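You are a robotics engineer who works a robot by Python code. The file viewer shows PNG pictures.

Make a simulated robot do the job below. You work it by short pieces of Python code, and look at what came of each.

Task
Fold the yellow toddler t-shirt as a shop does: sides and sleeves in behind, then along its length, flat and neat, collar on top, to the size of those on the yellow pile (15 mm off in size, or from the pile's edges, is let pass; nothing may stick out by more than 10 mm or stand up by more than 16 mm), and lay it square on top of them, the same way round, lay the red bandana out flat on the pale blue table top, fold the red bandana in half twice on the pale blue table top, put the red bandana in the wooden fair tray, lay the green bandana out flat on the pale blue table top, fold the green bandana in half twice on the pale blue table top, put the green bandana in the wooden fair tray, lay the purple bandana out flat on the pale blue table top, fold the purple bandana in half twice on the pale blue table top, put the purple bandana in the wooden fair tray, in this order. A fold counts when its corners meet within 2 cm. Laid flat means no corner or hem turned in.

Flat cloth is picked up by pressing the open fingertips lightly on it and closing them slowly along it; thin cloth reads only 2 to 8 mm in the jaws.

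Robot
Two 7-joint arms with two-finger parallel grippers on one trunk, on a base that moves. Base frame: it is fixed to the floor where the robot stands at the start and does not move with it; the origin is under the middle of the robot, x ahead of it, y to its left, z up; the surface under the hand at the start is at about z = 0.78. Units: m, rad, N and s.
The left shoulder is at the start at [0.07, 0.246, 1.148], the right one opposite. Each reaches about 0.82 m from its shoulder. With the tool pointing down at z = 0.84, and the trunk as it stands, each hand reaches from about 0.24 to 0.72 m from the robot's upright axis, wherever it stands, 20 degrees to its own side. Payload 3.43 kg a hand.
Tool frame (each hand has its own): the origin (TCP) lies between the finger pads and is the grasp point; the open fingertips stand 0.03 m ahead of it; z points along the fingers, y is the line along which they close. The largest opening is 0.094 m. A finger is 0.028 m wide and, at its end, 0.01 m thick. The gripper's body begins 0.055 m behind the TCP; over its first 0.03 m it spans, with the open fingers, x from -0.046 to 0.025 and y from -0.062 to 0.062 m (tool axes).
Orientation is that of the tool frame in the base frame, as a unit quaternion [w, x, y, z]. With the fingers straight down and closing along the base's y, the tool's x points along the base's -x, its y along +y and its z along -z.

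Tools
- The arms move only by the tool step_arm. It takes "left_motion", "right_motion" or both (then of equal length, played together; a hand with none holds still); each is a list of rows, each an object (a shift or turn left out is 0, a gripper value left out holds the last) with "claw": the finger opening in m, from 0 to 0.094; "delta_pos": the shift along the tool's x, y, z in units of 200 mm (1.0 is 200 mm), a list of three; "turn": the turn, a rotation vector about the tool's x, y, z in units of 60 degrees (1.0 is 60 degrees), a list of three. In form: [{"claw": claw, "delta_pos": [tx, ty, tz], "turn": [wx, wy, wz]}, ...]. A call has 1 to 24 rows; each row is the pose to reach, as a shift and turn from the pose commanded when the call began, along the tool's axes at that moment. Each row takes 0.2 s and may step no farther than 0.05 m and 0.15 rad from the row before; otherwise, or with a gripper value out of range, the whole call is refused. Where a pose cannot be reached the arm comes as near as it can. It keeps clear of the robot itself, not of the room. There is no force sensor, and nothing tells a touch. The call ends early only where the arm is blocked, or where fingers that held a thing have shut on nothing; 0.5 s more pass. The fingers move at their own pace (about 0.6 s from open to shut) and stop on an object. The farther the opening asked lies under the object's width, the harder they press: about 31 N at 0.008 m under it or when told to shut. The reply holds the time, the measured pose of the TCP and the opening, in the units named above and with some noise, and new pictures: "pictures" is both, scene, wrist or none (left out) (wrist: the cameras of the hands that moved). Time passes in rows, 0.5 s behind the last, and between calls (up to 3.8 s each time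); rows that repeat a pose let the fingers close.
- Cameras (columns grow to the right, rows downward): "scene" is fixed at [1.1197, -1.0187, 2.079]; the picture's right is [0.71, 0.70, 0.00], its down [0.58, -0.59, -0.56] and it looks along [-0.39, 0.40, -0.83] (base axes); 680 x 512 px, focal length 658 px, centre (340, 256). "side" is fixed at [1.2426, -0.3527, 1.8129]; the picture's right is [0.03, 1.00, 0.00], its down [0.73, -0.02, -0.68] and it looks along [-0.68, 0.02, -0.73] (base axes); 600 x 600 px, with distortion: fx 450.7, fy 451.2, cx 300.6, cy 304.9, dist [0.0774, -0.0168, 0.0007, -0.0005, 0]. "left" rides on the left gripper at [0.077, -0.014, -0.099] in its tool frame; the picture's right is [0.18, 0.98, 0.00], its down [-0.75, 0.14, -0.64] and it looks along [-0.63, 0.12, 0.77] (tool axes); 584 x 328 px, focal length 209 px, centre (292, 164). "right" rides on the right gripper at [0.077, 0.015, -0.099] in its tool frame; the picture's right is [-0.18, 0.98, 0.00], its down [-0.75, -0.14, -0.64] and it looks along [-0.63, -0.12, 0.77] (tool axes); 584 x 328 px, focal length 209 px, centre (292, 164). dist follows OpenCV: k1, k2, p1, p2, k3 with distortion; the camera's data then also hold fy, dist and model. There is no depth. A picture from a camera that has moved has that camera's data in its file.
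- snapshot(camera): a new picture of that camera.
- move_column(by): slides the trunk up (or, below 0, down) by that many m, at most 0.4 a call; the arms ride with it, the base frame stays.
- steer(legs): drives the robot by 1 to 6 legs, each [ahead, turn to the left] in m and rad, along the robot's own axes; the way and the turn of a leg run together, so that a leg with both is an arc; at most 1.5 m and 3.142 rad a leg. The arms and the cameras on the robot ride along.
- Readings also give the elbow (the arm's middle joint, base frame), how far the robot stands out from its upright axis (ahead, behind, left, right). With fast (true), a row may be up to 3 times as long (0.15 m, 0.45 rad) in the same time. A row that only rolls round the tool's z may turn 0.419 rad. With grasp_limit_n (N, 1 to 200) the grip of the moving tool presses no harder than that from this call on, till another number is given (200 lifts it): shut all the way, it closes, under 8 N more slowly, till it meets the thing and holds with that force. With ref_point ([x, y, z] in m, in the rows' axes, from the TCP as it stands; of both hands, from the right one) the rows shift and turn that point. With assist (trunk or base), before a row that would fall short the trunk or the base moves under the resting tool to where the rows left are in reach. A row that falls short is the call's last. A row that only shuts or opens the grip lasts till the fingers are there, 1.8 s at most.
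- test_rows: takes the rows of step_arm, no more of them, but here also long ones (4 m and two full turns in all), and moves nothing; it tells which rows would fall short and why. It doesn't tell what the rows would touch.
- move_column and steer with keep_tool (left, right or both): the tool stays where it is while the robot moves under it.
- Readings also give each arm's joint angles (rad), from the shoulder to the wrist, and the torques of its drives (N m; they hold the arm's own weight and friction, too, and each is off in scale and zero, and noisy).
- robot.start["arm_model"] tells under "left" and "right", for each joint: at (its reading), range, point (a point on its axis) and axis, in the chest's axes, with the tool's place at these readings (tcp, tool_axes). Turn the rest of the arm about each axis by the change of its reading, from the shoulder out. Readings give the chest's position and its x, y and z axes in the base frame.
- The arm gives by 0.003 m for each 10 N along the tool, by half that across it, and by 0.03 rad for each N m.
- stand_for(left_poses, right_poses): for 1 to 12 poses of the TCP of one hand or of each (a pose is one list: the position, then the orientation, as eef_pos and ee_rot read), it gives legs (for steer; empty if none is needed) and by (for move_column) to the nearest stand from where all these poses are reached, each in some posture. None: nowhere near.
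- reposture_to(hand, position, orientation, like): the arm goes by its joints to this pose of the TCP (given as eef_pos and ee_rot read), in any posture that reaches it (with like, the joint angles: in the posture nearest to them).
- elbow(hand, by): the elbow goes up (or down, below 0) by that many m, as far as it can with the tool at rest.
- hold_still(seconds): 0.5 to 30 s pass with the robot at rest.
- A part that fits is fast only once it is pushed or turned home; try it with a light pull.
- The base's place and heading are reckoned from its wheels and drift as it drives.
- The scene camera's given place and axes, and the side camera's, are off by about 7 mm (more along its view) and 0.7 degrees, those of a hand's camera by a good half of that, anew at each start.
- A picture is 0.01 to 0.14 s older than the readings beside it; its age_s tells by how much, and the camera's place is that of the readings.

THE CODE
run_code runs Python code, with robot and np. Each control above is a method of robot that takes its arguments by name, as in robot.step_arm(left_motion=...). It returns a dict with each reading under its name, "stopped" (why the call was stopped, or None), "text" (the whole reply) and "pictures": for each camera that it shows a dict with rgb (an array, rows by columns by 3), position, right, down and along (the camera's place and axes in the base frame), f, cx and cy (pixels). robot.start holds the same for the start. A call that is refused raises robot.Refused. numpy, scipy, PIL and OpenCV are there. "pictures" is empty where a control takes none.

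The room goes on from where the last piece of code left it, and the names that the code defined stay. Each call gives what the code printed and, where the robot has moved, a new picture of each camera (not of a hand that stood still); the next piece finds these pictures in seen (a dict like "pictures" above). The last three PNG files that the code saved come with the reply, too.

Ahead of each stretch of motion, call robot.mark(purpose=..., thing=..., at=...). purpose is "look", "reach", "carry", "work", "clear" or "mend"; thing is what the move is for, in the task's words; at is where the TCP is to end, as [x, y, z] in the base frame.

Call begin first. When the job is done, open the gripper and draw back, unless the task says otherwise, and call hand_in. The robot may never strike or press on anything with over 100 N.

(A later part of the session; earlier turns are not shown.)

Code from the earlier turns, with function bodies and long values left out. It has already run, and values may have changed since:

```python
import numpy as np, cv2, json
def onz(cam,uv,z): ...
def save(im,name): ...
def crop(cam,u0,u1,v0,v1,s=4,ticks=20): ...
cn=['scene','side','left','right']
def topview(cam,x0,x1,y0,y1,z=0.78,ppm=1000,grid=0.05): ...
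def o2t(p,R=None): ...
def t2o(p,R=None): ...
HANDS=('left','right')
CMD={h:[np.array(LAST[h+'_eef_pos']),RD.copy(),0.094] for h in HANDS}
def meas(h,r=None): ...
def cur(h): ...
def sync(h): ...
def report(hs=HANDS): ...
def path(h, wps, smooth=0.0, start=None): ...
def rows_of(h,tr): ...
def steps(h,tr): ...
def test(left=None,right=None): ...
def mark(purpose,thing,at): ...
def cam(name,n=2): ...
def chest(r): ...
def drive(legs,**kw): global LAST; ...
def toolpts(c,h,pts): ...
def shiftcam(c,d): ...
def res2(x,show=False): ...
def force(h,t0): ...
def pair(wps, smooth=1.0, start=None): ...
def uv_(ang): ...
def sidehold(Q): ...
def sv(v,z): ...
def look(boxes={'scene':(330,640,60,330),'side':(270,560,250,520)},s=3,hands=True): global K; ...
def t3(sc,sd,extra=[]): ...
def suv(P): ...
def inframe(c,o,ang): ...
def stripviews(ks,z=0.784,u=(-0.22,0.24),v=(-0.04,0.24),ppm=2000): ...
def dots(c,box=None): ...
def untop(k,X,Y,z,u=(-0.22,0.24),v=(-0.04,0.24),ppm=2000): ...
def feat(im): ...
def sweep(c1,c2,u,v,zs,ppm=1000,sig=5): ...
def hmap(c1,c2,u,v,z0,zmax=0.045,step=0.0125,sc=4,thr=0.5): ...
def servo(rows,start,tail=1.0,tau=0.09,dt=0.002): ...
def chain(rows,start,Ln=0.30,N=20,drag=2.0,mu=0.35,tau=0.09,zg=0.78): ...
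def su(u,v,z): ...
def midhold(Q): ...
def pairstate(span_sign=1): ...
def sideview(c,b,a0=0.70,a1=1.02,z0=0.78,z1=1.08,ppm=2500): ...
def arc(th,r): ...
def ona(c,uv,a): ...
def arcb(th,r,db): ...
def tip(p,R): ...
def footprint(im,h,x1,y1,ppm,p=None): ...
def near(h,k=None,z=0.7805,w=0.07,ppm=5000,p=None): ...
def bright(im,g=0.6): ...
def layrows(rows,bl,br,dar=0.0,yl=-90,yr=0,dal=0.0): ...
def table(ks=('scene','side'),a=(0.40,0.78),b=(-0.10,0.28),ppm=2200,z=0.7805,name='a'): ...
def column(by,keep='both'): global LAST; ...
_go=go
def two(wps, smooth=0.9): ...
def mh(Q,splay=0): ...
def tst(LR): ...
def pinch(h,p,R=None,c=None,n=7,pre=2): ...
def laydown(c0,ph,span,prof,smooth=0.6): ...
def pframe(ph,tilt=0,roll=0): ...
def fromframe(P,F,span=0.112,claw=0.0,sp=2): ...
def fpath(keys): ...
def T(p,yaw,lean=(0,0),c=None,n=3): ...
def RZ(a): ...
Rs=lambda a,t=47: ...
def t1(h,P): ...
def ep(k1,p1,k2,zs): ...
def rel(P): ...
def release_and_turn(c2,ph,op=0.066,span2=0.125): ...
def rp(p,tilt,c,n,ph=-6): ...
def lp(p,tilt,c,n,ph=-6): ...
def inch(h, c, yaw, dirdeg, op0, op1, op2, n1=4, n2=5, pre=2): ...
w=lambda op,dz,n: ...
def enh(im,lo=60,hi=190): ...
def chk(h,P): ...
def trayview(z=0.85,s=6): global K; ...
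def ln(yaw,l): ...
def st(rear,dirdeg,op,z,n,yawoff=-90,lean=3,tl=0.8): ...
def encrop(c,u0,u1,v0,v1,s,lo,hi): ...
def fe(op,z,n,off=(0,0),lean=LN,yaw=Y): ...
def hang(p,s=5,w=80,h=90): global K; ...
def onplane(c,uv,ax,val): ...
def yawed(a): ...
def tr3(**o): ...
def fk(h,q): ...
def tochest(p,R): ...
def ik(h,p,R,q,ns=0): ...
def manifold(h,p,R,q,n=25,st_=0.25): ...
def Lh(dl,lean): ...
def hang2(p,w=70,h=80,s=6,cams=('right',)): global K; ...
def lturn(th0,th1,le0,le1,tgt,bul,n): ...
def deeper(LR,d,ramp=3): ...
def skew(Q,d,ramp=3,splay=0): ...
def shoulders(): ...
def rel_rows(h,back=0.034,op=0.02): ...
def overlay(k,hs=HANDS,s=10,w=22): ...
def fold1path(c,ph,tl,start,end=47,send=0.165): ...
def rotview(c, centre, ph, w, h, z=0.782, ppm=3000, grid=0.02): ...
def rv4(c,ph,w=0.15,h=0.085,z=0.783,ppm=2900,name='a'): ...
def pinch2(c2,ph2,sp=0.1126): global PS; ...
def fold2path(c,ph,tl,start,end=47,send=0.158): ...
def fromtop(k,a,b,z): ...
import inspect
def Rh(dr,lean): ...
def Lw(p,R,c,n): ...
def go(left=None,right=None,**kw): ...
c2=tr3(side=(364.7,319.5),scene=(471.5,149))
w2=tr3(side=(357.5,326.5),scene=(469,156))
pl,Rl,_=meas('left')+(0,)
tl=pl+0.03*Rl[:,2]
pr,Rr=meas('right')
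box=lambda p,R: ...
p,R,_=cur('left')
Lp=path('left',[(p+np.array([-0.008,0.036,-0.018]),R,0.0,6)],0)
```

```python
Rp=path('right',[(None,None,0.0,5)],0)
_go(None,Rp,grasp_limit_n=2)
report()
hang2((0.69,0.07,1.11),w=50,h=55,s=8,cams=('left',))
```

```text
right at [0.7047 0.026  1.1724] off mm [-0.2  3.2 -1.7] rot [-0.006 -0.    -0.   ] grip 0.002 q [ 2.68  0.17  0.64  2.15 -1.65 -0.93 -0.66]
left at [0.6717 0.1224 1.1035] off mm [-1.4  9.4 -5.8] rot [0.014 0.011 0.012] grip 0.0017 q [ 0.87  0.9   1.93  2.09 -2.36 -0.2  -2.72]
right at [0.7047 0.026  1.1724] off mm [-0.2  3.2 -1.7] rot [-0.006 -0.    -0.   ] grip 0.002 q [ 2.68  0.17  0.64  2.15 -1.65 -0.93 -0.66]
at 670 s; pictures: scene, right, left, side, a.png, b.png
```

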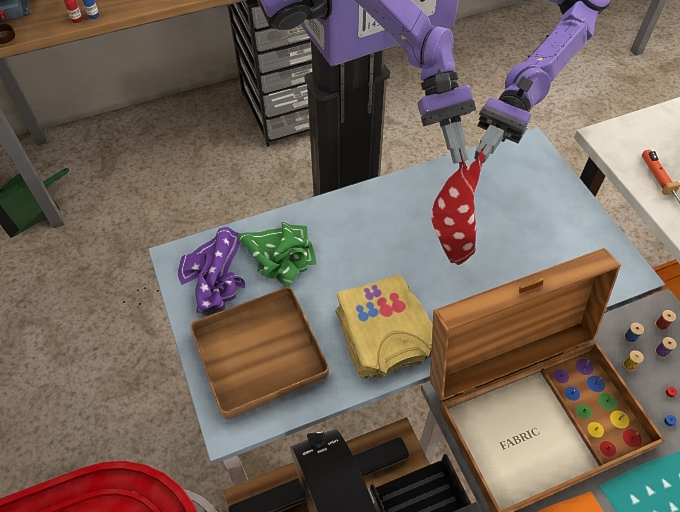

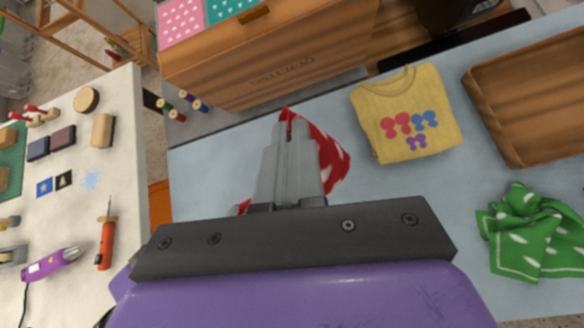

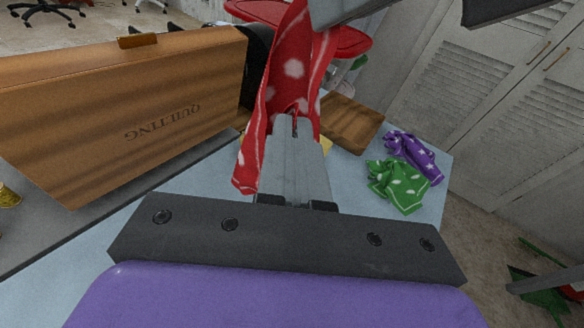

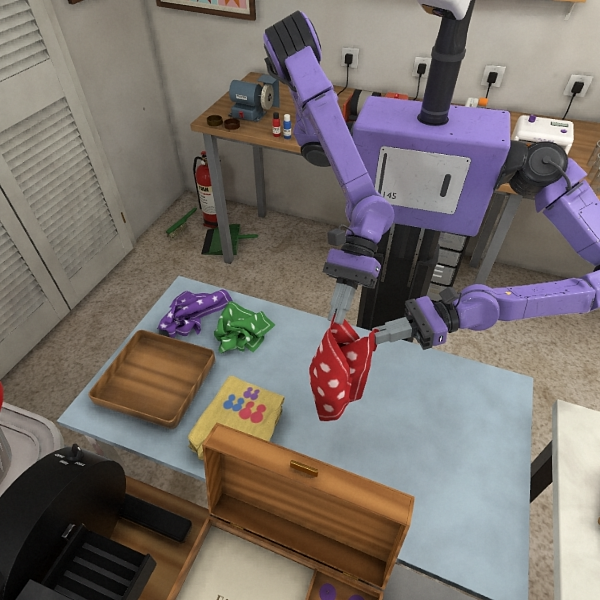

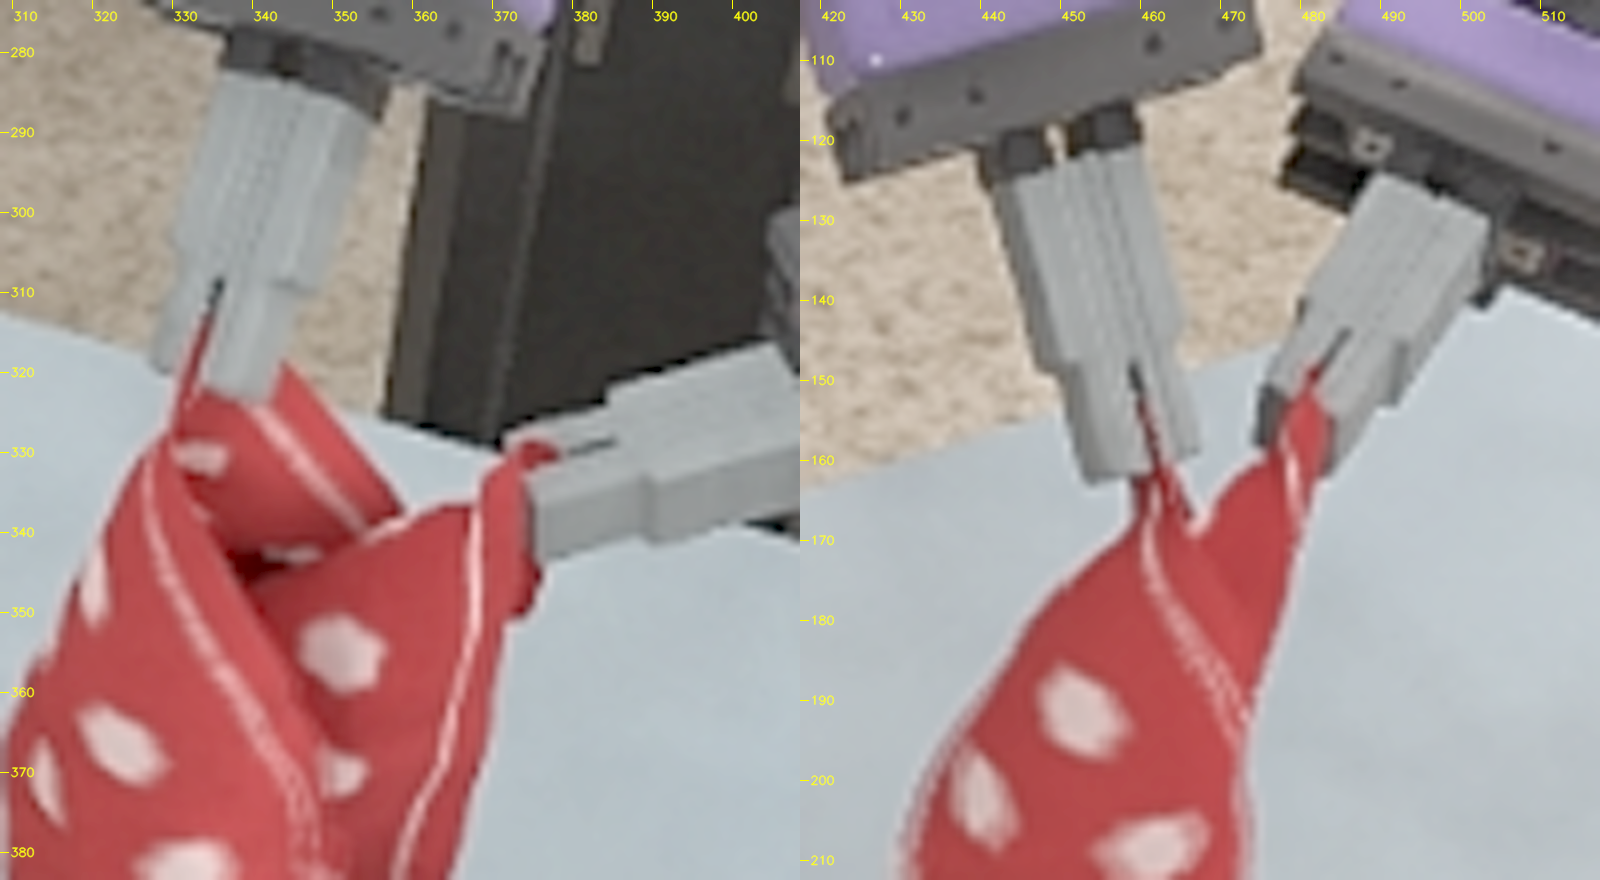

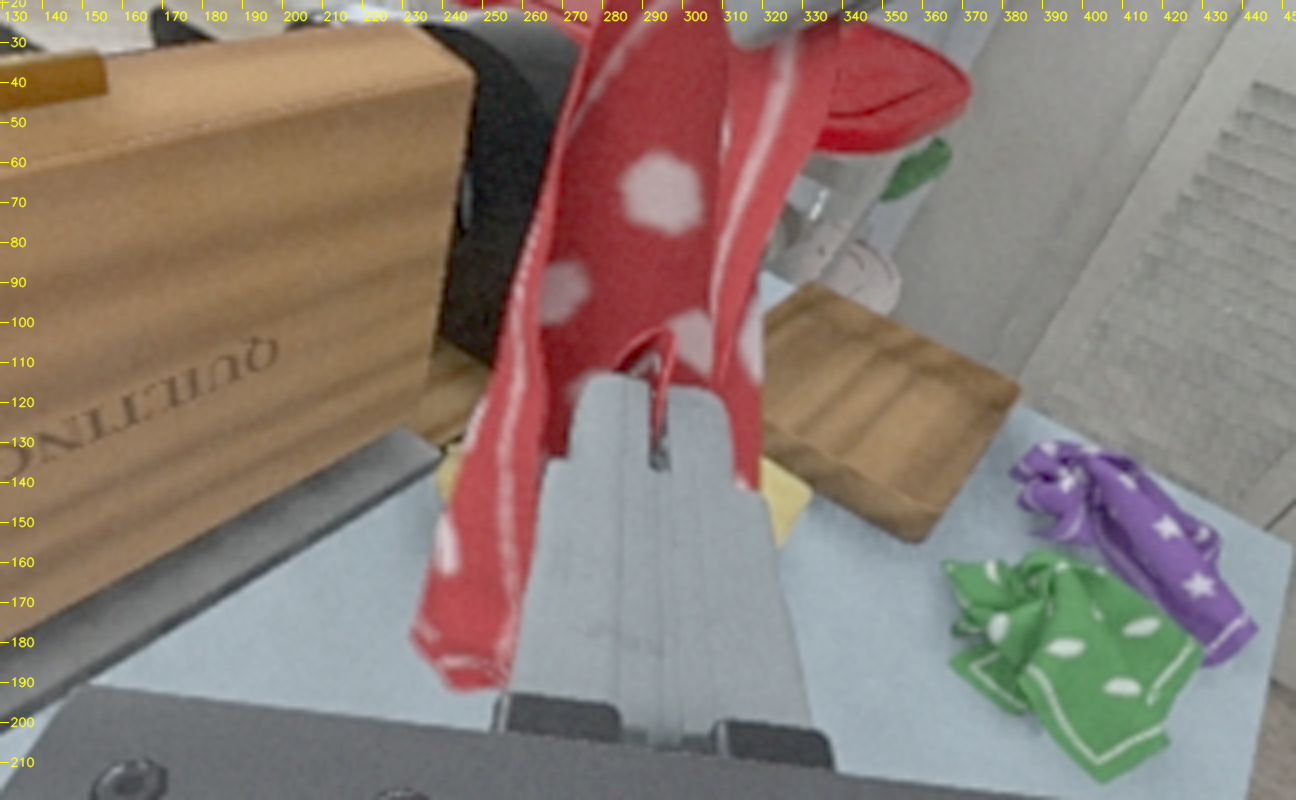

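```python
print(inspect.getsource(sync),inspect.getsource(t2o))
po,Ro=t2o(Lp[-1][0],Lp[-1][1]);CMD['left']=type(CMD['right'])([po,Ro,0.0]);report(['left'])
PS=np.array([0.775,0.105,1.065,2,0.232,22,0.0]);(le,),(re,)=mh([PS])
Lp=path('left',[Lw((0.725,0.16,1.10),Lh(0,55),0.0,8),Lw((0.755,0.205,1.08),Lh(50,32),0.0,8),(le[0],le[1],0.0,8)],0.8)
Rp=path('right',[(None,None,None,2),(re[0],re[1],0.0,22)],0.8)
print([round(float(np.linalg.norm((l[0]+0.03*l[1][:,2])-(r[0]+0.03*r[1][:,2]))),3) for l,r in zip(Lp,Rp)])
print(chk('left',Lp),chk('right',Rp),tst((Lp,Rp))[:300])
print([round(float(np.min(np.linalg.norm(np.array(box(l[0],l[1]))[:,None]-np.array(box(r[0],r[1]))[None],axis=2))),3) for l,r in zip(Lp,Rp)])
```

```text
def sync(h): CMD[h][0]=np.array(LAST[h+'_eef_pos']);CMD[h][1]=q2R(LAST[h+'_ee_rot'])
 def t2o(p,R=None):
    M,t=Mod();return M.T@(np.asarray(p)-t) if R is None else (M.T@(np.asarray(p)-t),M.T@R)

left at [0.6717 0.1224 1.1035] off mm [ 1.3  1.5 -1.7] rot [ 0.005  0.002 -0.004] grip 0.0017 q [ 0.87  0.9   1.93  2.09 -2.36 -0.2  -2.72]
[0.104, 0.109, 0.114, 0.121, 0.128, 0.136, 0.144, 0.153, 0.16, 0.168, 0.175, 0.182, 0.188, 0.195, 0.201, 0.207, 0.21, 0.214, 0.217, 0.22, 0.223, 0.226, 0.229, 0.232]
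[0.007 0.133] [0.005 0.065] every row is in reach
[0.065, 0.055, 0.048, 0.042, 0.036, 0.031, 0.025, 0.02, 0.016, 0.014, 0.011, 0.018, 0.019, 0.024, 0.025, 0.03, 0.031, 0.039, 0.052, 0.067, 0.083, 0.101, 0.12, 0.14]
at 670 s; pictures: scene, side
```

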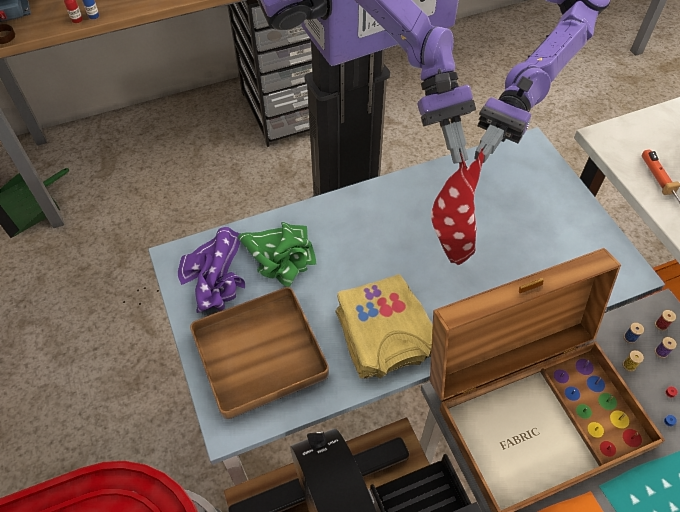

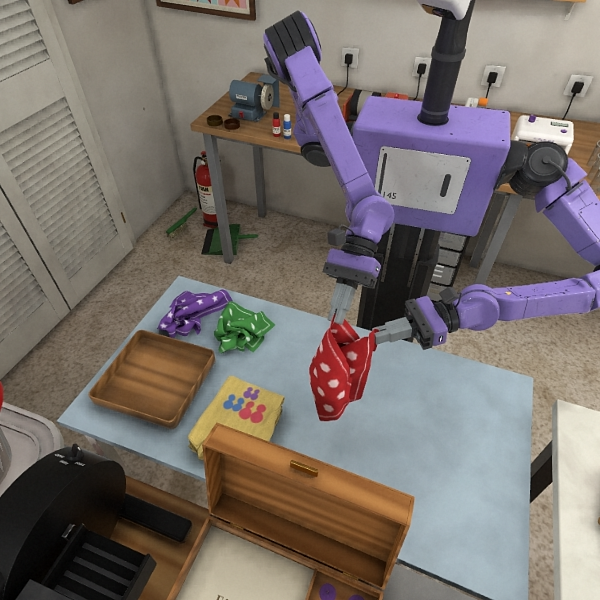

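```python
Lp=path('left',[Lw((0.715,0.185,1.09),Lh(-30,55),0.0,6),Lw((0.755,0.215,1.075),Lh(25,24),0.0,9),(le[0],le[1],0.0,9)],0.8)
Rp=path('right',[T((0.745,0.0,1.11),140,(28,-8),0.0,10),(re[0],re[1],0.0,14)],0.8)
d=[round(float(np.linalg.norm((l[0]+0.03*l[1][:,2])-(r[0]+0.03*r[1][:,2]))),3) for l,r in zip(Lp,Rp)];print(d)
cl=[round(float(np.min(np.linalg.norm(np.array(box(l[0],l[1]))[:,None]-np.array(box(r[0],r[1]))[None],axis=2))),3) for l,r in zip(Lp,Rp)];print(cl)
print(chk('left',Lp),chk('right',Rp))
if min(cl)>0.04 and max(d)<0.235:
    mark('mend','red bandana',re[0]);go(Lp,Rp,grasp_limit_n=200)
    hang2([0.77,0.105,0.96],w=85,h=85,s=5)
```

```text
[0.111, 0.124, 0.137, 0.152, 0.166, 0.179, 0.187, 0.192, 0.197, 0.201, 0.206, 0.209, 0.213, 0.217, 0.22, 0.221, 0.223, 0.224, 0.225, 0.227, 0.228, 0.229, 0.231, 0.232]
[0.067, 0.071, 0.074, 0.075, 0.077, 0.078, 0.074, 0.069, 0.065, 0.062, 0.061, 0.059, 0.062, 0.06, 0.06, 0.063, 0.065, 0.068, 0.075, 0.084, 0.095, 0.109, 0.124, 0.14]
[0.013 0.134] [0.005 0.063]
left at [0.7613 0.2208 1.0913] off mm [ 1.6  0.2 -1.5] rot [ 0.005  0.008 -0.004] grip 0.0017 q [ 1.25  0.49  2.    1.6  -1.52 -1.98 -0.01]
right at [ 0.7675 -0.0083  1.092 ] off mm [-0.3  3.  -0.8] rot [-0.01  -0.006  0.003] grip 0.0017 q [ 2.38  0.22  0.53  1.7  -0.87 -0.79 -0.33]
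at 676 s; pictures: scene, right, left, side, a.png, b.png
```

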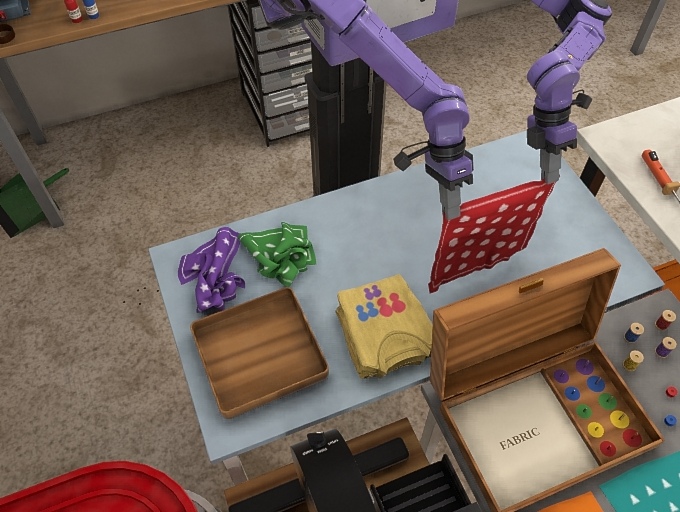

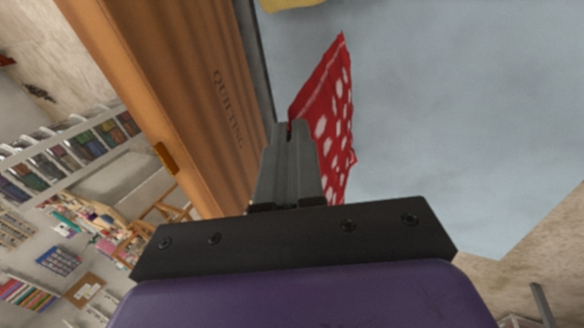

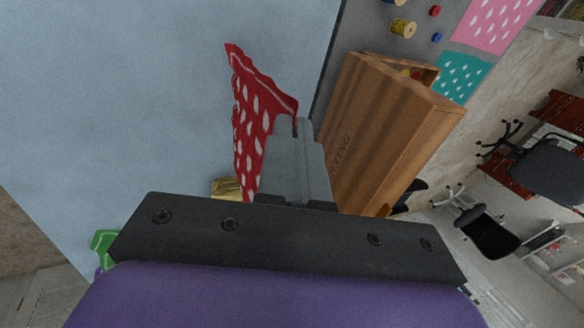

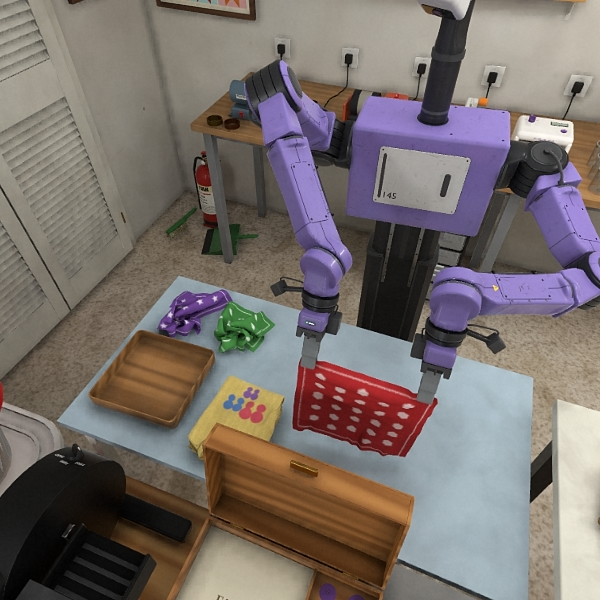

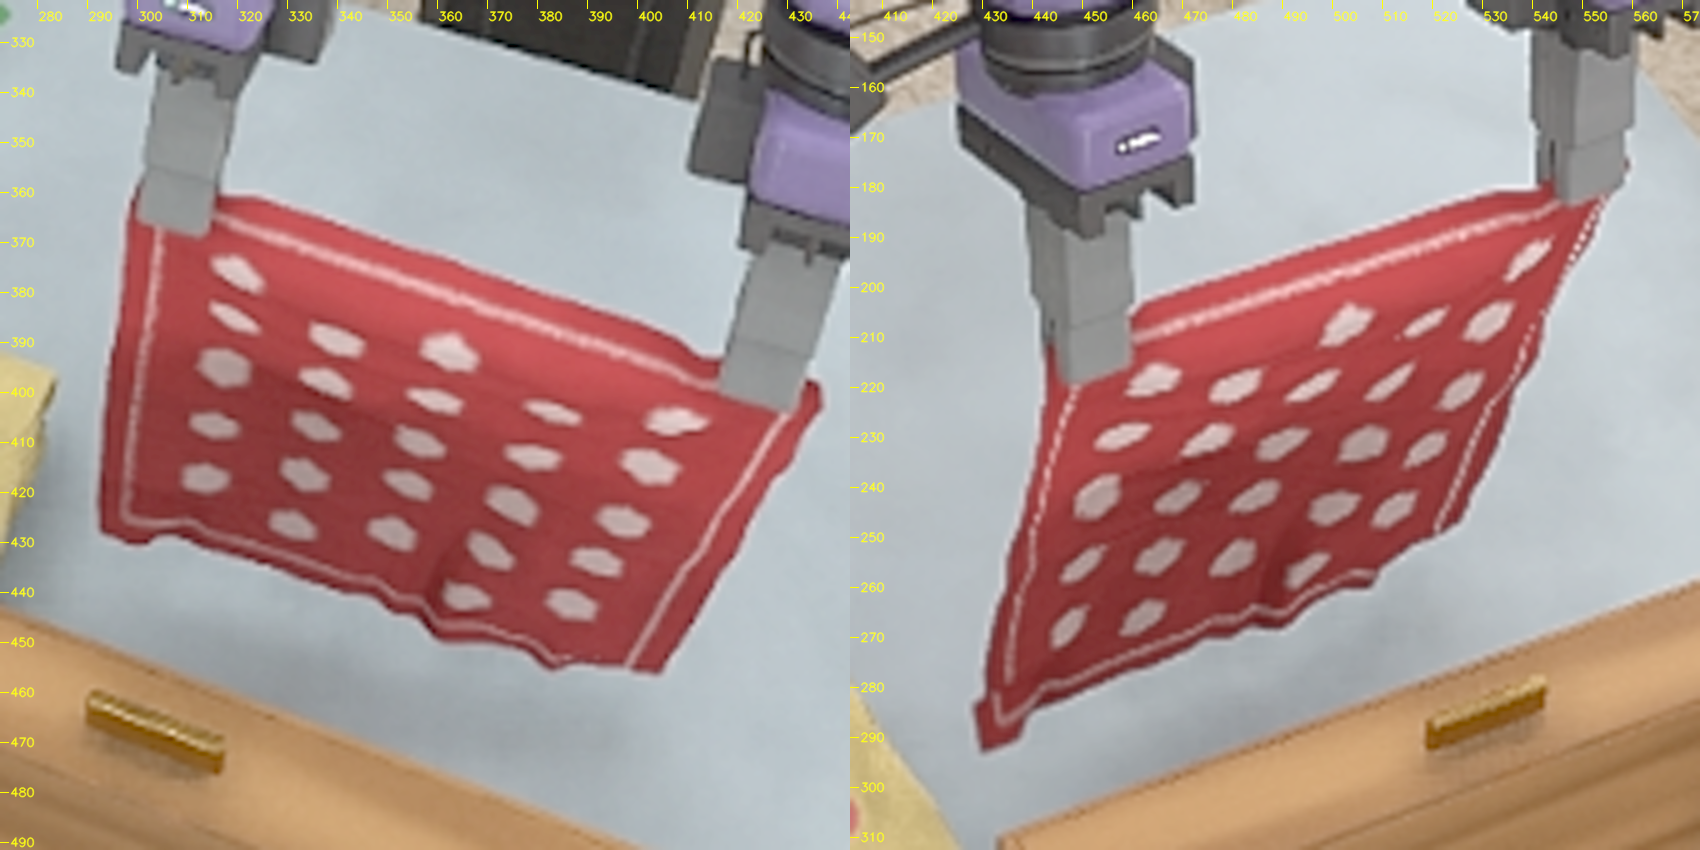

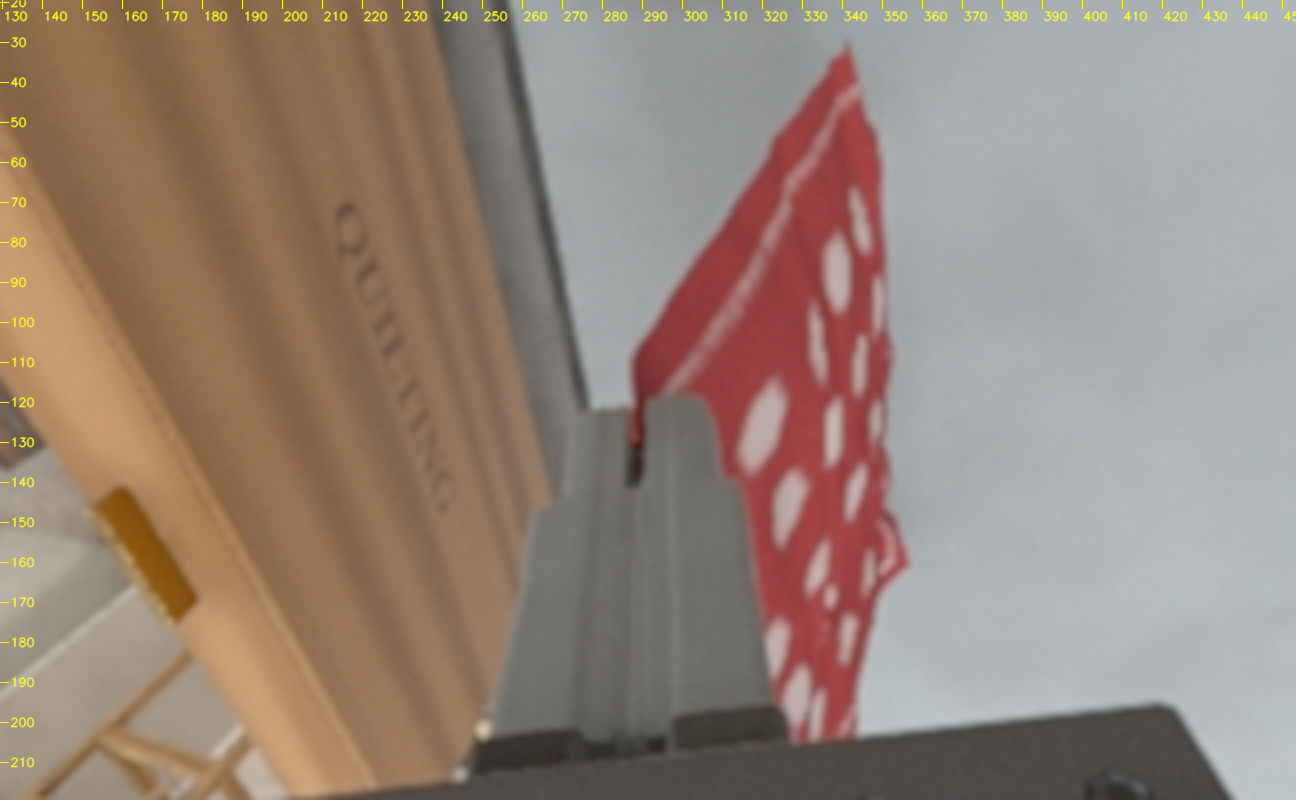

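```python
K={k:cam(k,6) for k in cn}
save(np.hstack([bright(crop(K['left'],205,275,30,110,11,10)),bright(crop(K['right'],320,380,120,200,11,10))]),'a')
save(np.hstack([bright(crop(K['side'],365,425,425,470,13,10)),bright(crop(K['scene'],485,545,225,270,13,10))]),'b')
tr3(left=(225,43),right=(357,161))
tr3(side=(404,456),scene=(524,246.5))
tr3(side=(383,455.5),scene=(508,259))
tr3(side=(293,428),scene=(430,292),right=(342,30))
```

```text
[0.7637 0.221  0.8068] [(-2.1, -0.3), (-1.5, -0.0)] {'scene': (519.3, 249.8), 'side': (401.2, 455.7)}
[0.7695 0.2261 0.8236] [(0.1, -0.4), (0.2, 0.4)] {'left': (228.7, 42.2), 'right': (351.3, 167.2)}
[0.778  0.1823 0.8073] [(0.1, -0.4), (0.1, 0.3)] {'left': (231.6, 70.1), 'right': (349.6, 146.1)}
[ 0.7958 -0.0322  0.8177] [(0.5, -0.3), (-0.5, 0.4), (-0.6, 0.4)] {'left': (236.9, 169.7)}
at 676 s; pictures: a.png, b.png
```

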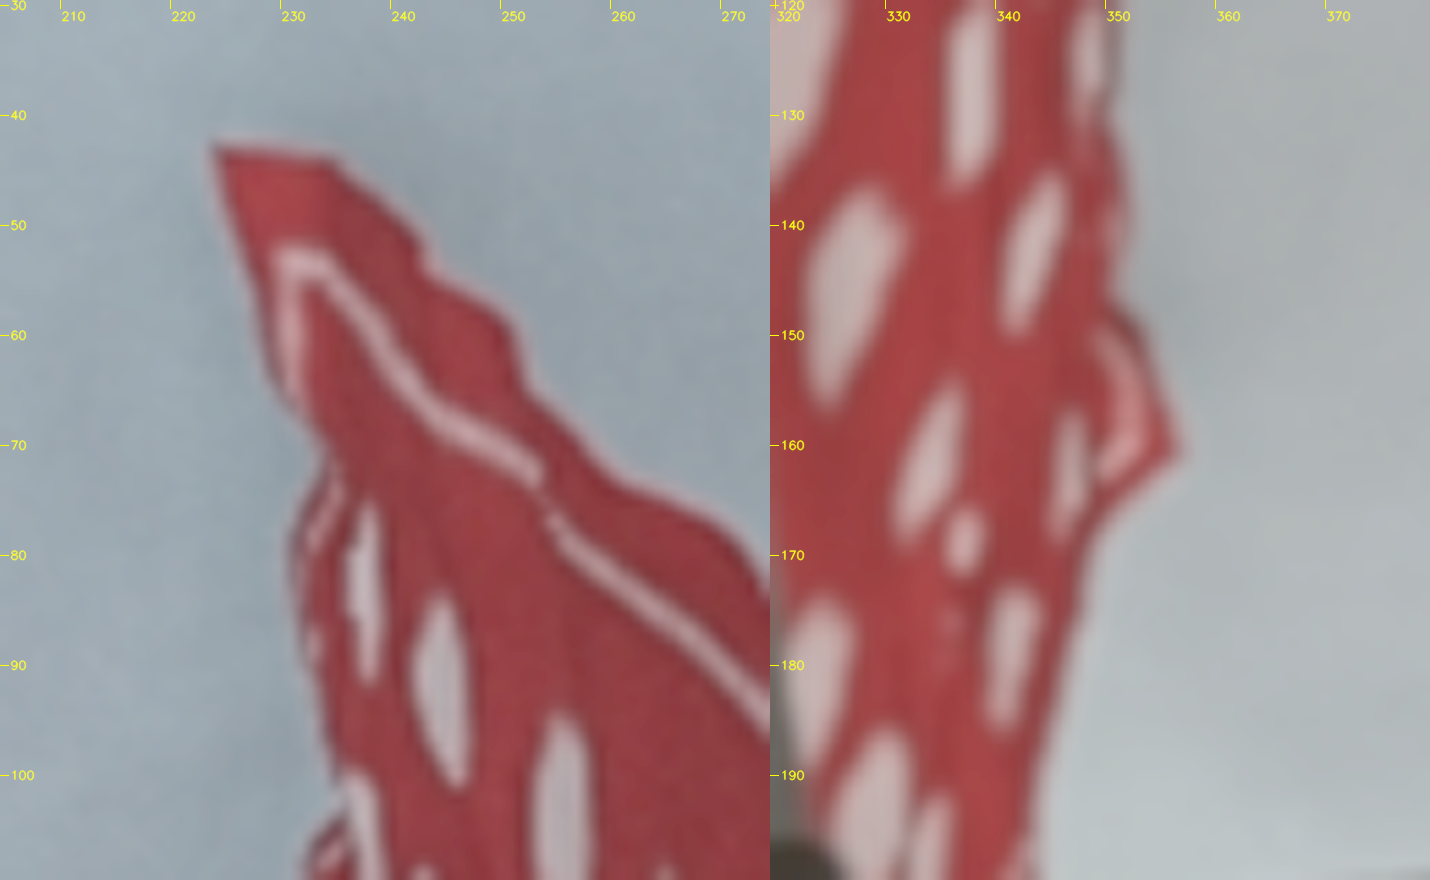

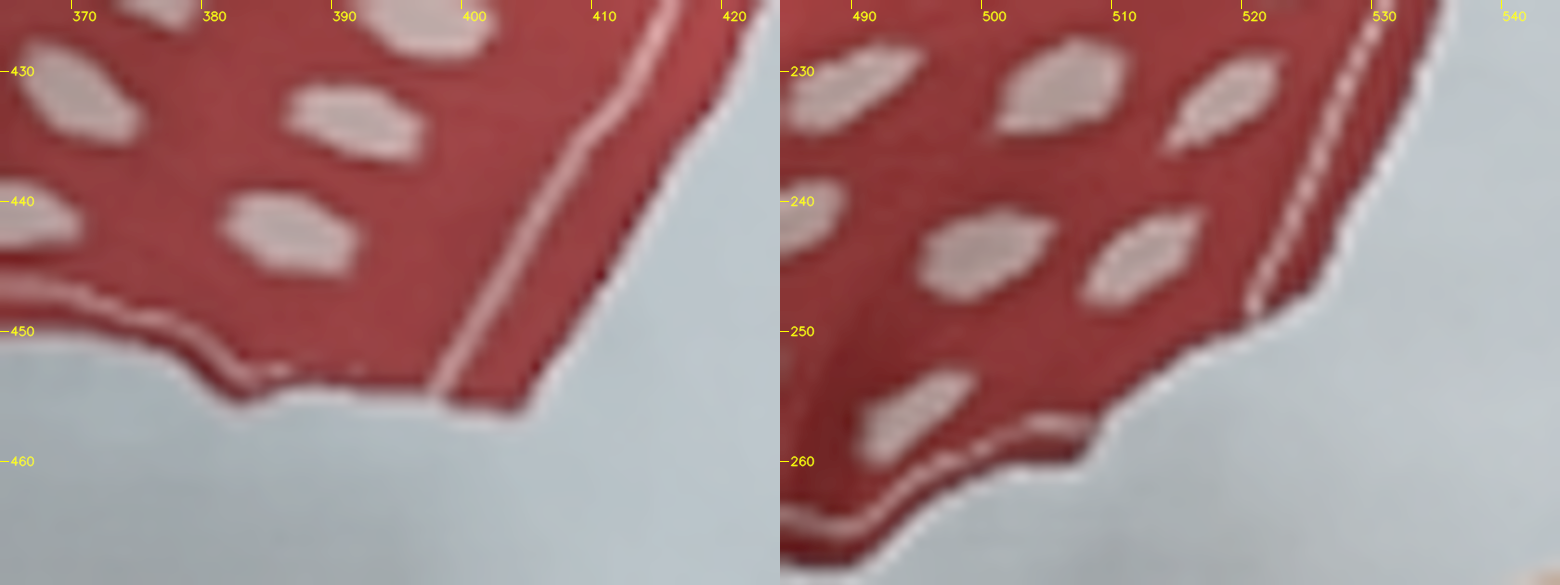

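```python
prof=[(-0.035,1.062,24,0,2),(-0.07,1.056,25,0,2),(-0.072,1.048,25,0,1),(-0.04,1.038,25,0,1),(-0.005,1.030,26,0,1),(0.03,1.019,26,0,1),(0.065,1.003,27,0,1),(0.10,0.982,29,0,1),(0.134,0.957,31,0,1),(0.167,0.930,33,0,1),(0.20,0.902,36,0,1),(0.231,0.873,40,0,1),(0.258,0.843,43,0,1),(0.279,0.818,46,0,1),(0.292,0.801,47,0,1),(0.298,0.795,47,0,1)]
Q=laydown((0.775,0.105),2,0.238,prof,0)
LR=skew(Q,0.010)
print(chk('left',LR[0]),chk('right',LR[1]),tst(LR)[:400])
mark('mend','red bandana',LR[1][-1][0])
go(*LR);PS=Q[-1].copy()
K={k:cam(k,3) for k in cn}
table(a=(0.42,0.80),b=(-0.08,0.30))
```

```text
[0.045 0.07 ] [0.043 0.07 ] every row is in reach
left at [0.452  0.2152 0.8148] off mm [ 0.9  2.4 -0.7] rot [-0.003  0.001 -0.01 ] grip 0.0017 q [ 0.93  0.65  0.88  2.17 -2.87 -1.87  1.12]
right at [ 0.4699 -0.0229  0.8128] off mm [ 0.5  1.8 -2.7] rot [-0.     0.003  0.004] grip 0.0017 q [ 1.47 -0.17  0.34  2.15 -2.16 -1.91  2.03]
at 680 s; pictures: scene, right, left, side, a.png
```

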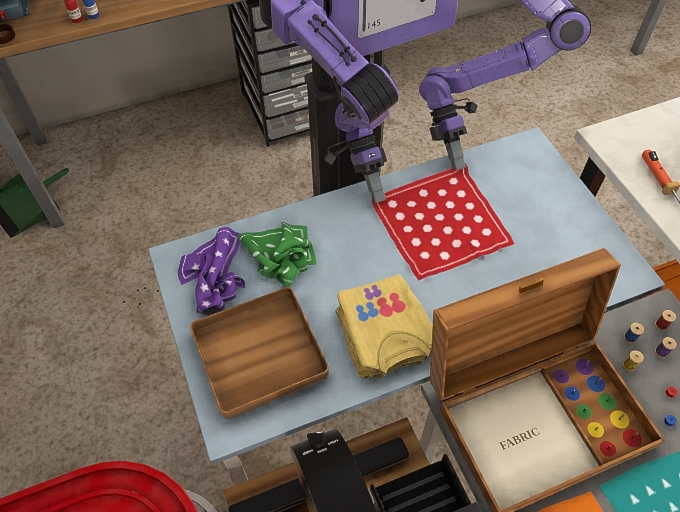

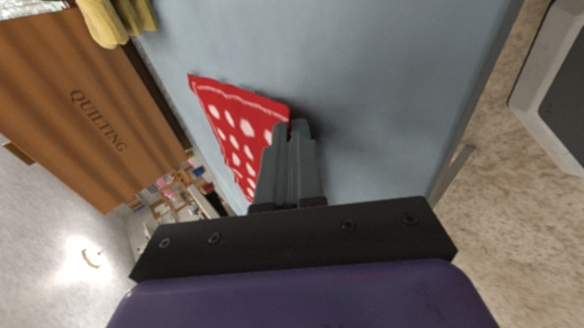

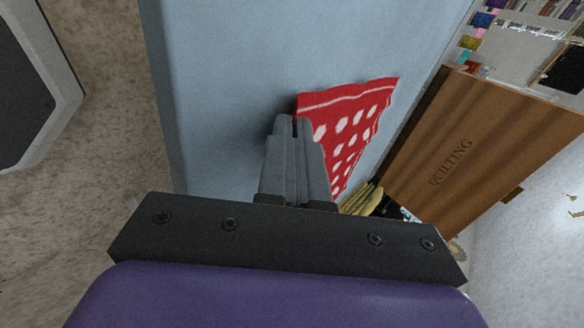

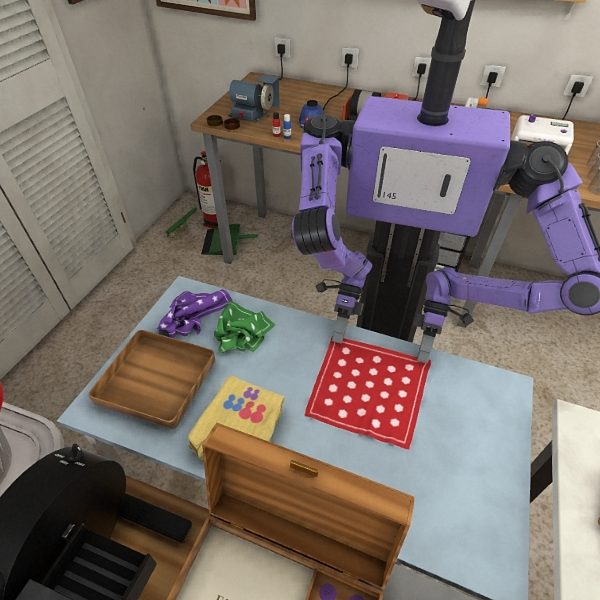

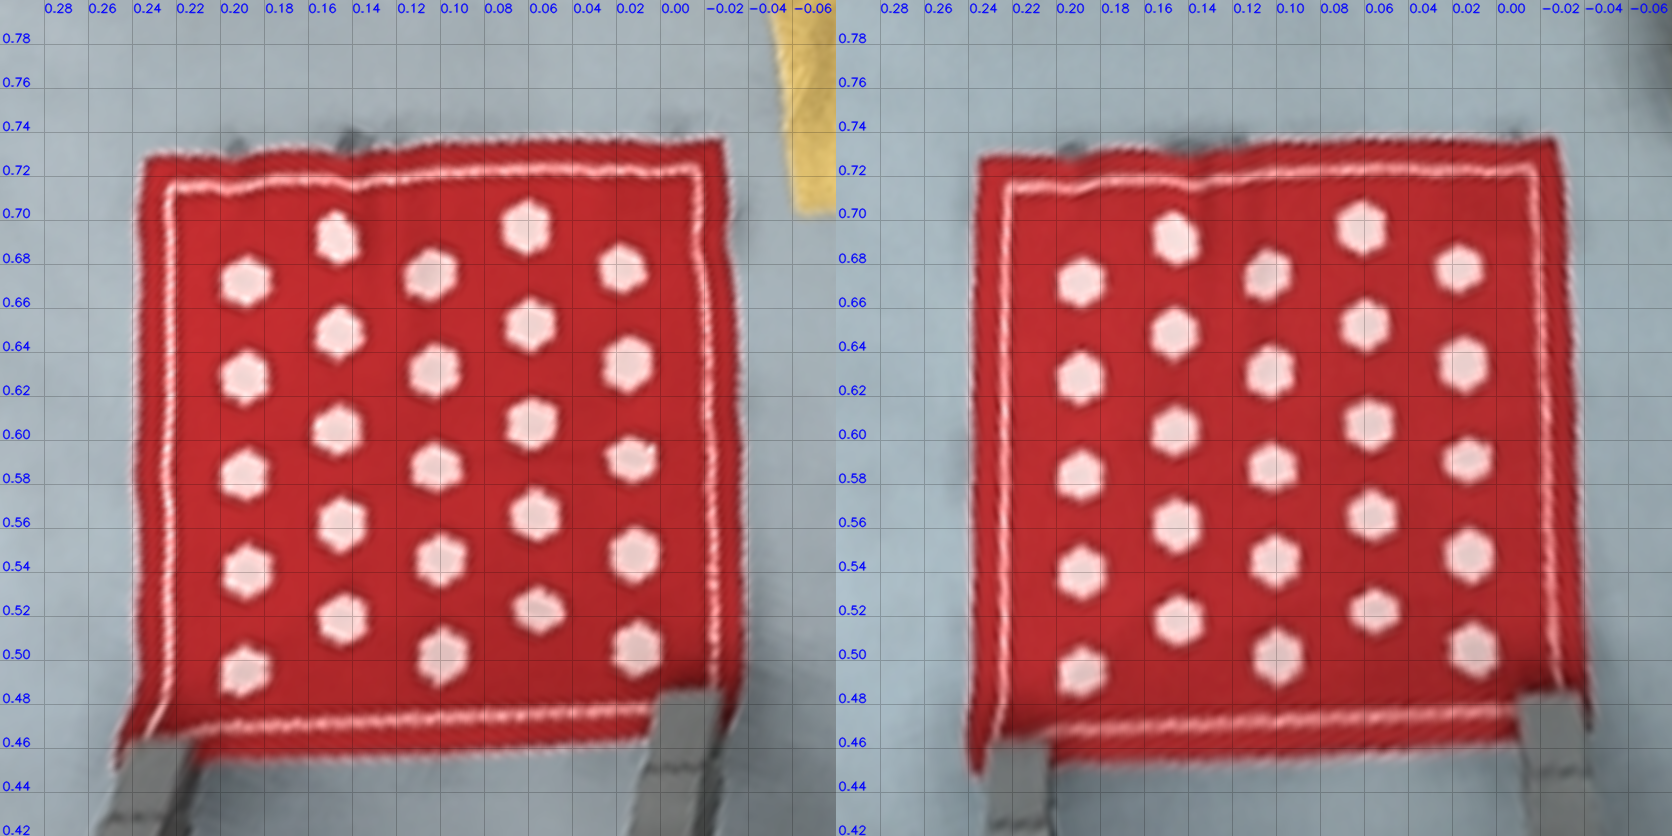

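```python
def rel_to_mid(pl,pr,ph):
    L1=rel_rows('left');R1=rel_rows('right');u,v=uv_(ph);out=[]
    for P1,p,yw in((L1,pl,ph-90),(R1,pr,ph+90)):
        p=np.array([*p,0.0])
        out.append(P1+path('left',[T(p-0.13*u+[0,0,0.845],yw,ln(ph,30),0.026,3),T(p-0.04*u+[0,0,0.845],yw,ln(ph,8),0.036,5),T(p+[0,0,0.815],yw,(0,0),0.036,4)],0.7,start=P1[-1]))
    return out
LR=rel_to_mid((0.594,0.226),(0.602,-0.023),2)
mark('reach','red bandana',LR[1][-1][0]);go(*LR)
K={k:cam(k,3) for k in cn}
table(a=(0.42,0.80),b=(-0.08,0.30))
```

```text
left at [0.5948 0.2281 0.8441] off mm [ 0.8  2.1 -0.9] rot [ 0.007  0.003 -0.007] grip 0.0345 q [ 1.52  0.52  0.96  1.75 -1.45 -1.13 -0.01]
right at [ 0.6027 -0.0218  0.8429] off mm [ 0.7  1.2 -2.1] rot [-0.004  0.    -0.002] grip 0.036 q [ 1.92  0.09  0.39  1.81 -1.14 -0.49 -0.12]
at 686 s; pictures: scene, right, left, side, a.png
```

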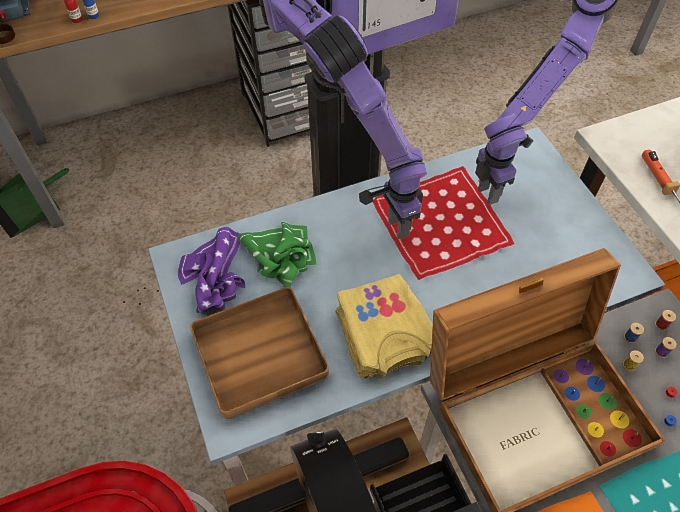

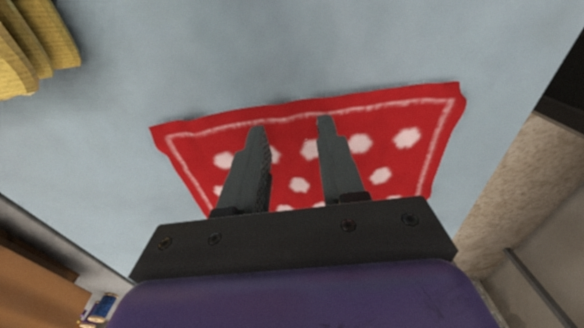

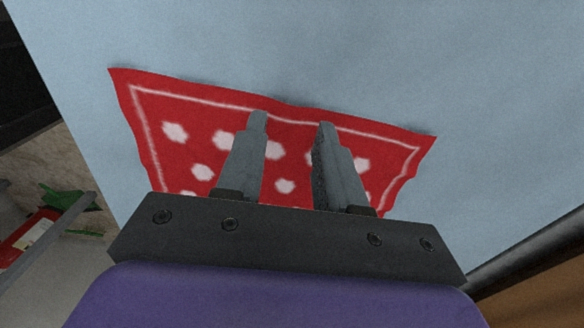

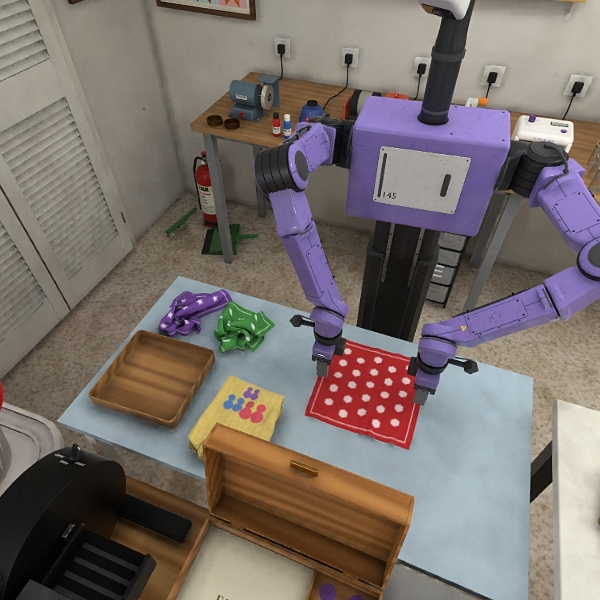

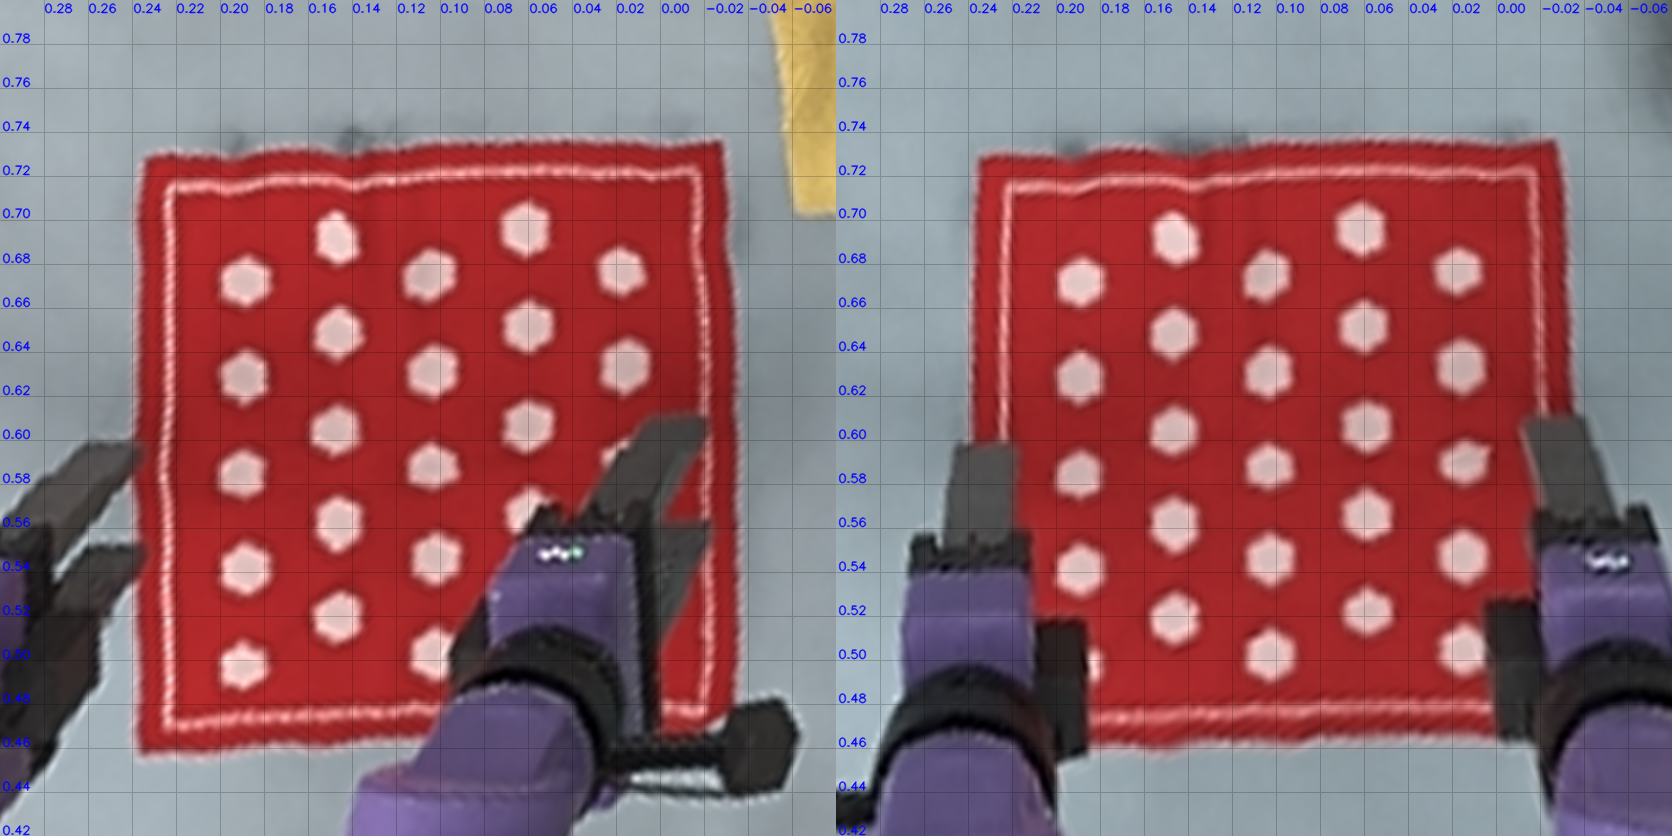

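```python
def mids():
    ims=[]
    for h in HANDS:
        p=cur(h)[0];ims.append(topview(K[h],p[0]-0.16,p[0]+0.16,p[1]-0.06,p[1]+0.06,0.7812,4000,0.01))
    save(np.hstack(ims),'a')
mids()
for h,px in(('left',[(108,68),(438,136)]),('right',[(149,127),(459,82)])):
    c=[onz(K[h],np.array(q)+.5,0.7812) for q in px];print(h,np.round(c,4),np.round((c[0]+c[1])/2,4),np.round(meas(h)[0],4))
```

```text
left [[0.4601 0.2353 0.7812]
 [0.7308 0.2355 0.7812]] [0.5955 0.2354 0.7812] [0.5948 0.2281 0.8441]
right [[ 0.7277 -0.0274  0.7812]
 [ 0.4729 -0.0304  0.7812]] [ 0.6003 -0.0289  0.7812] [ 0.6027 -0.0218  0.8429]
at 686 s; pictures: a.png
```

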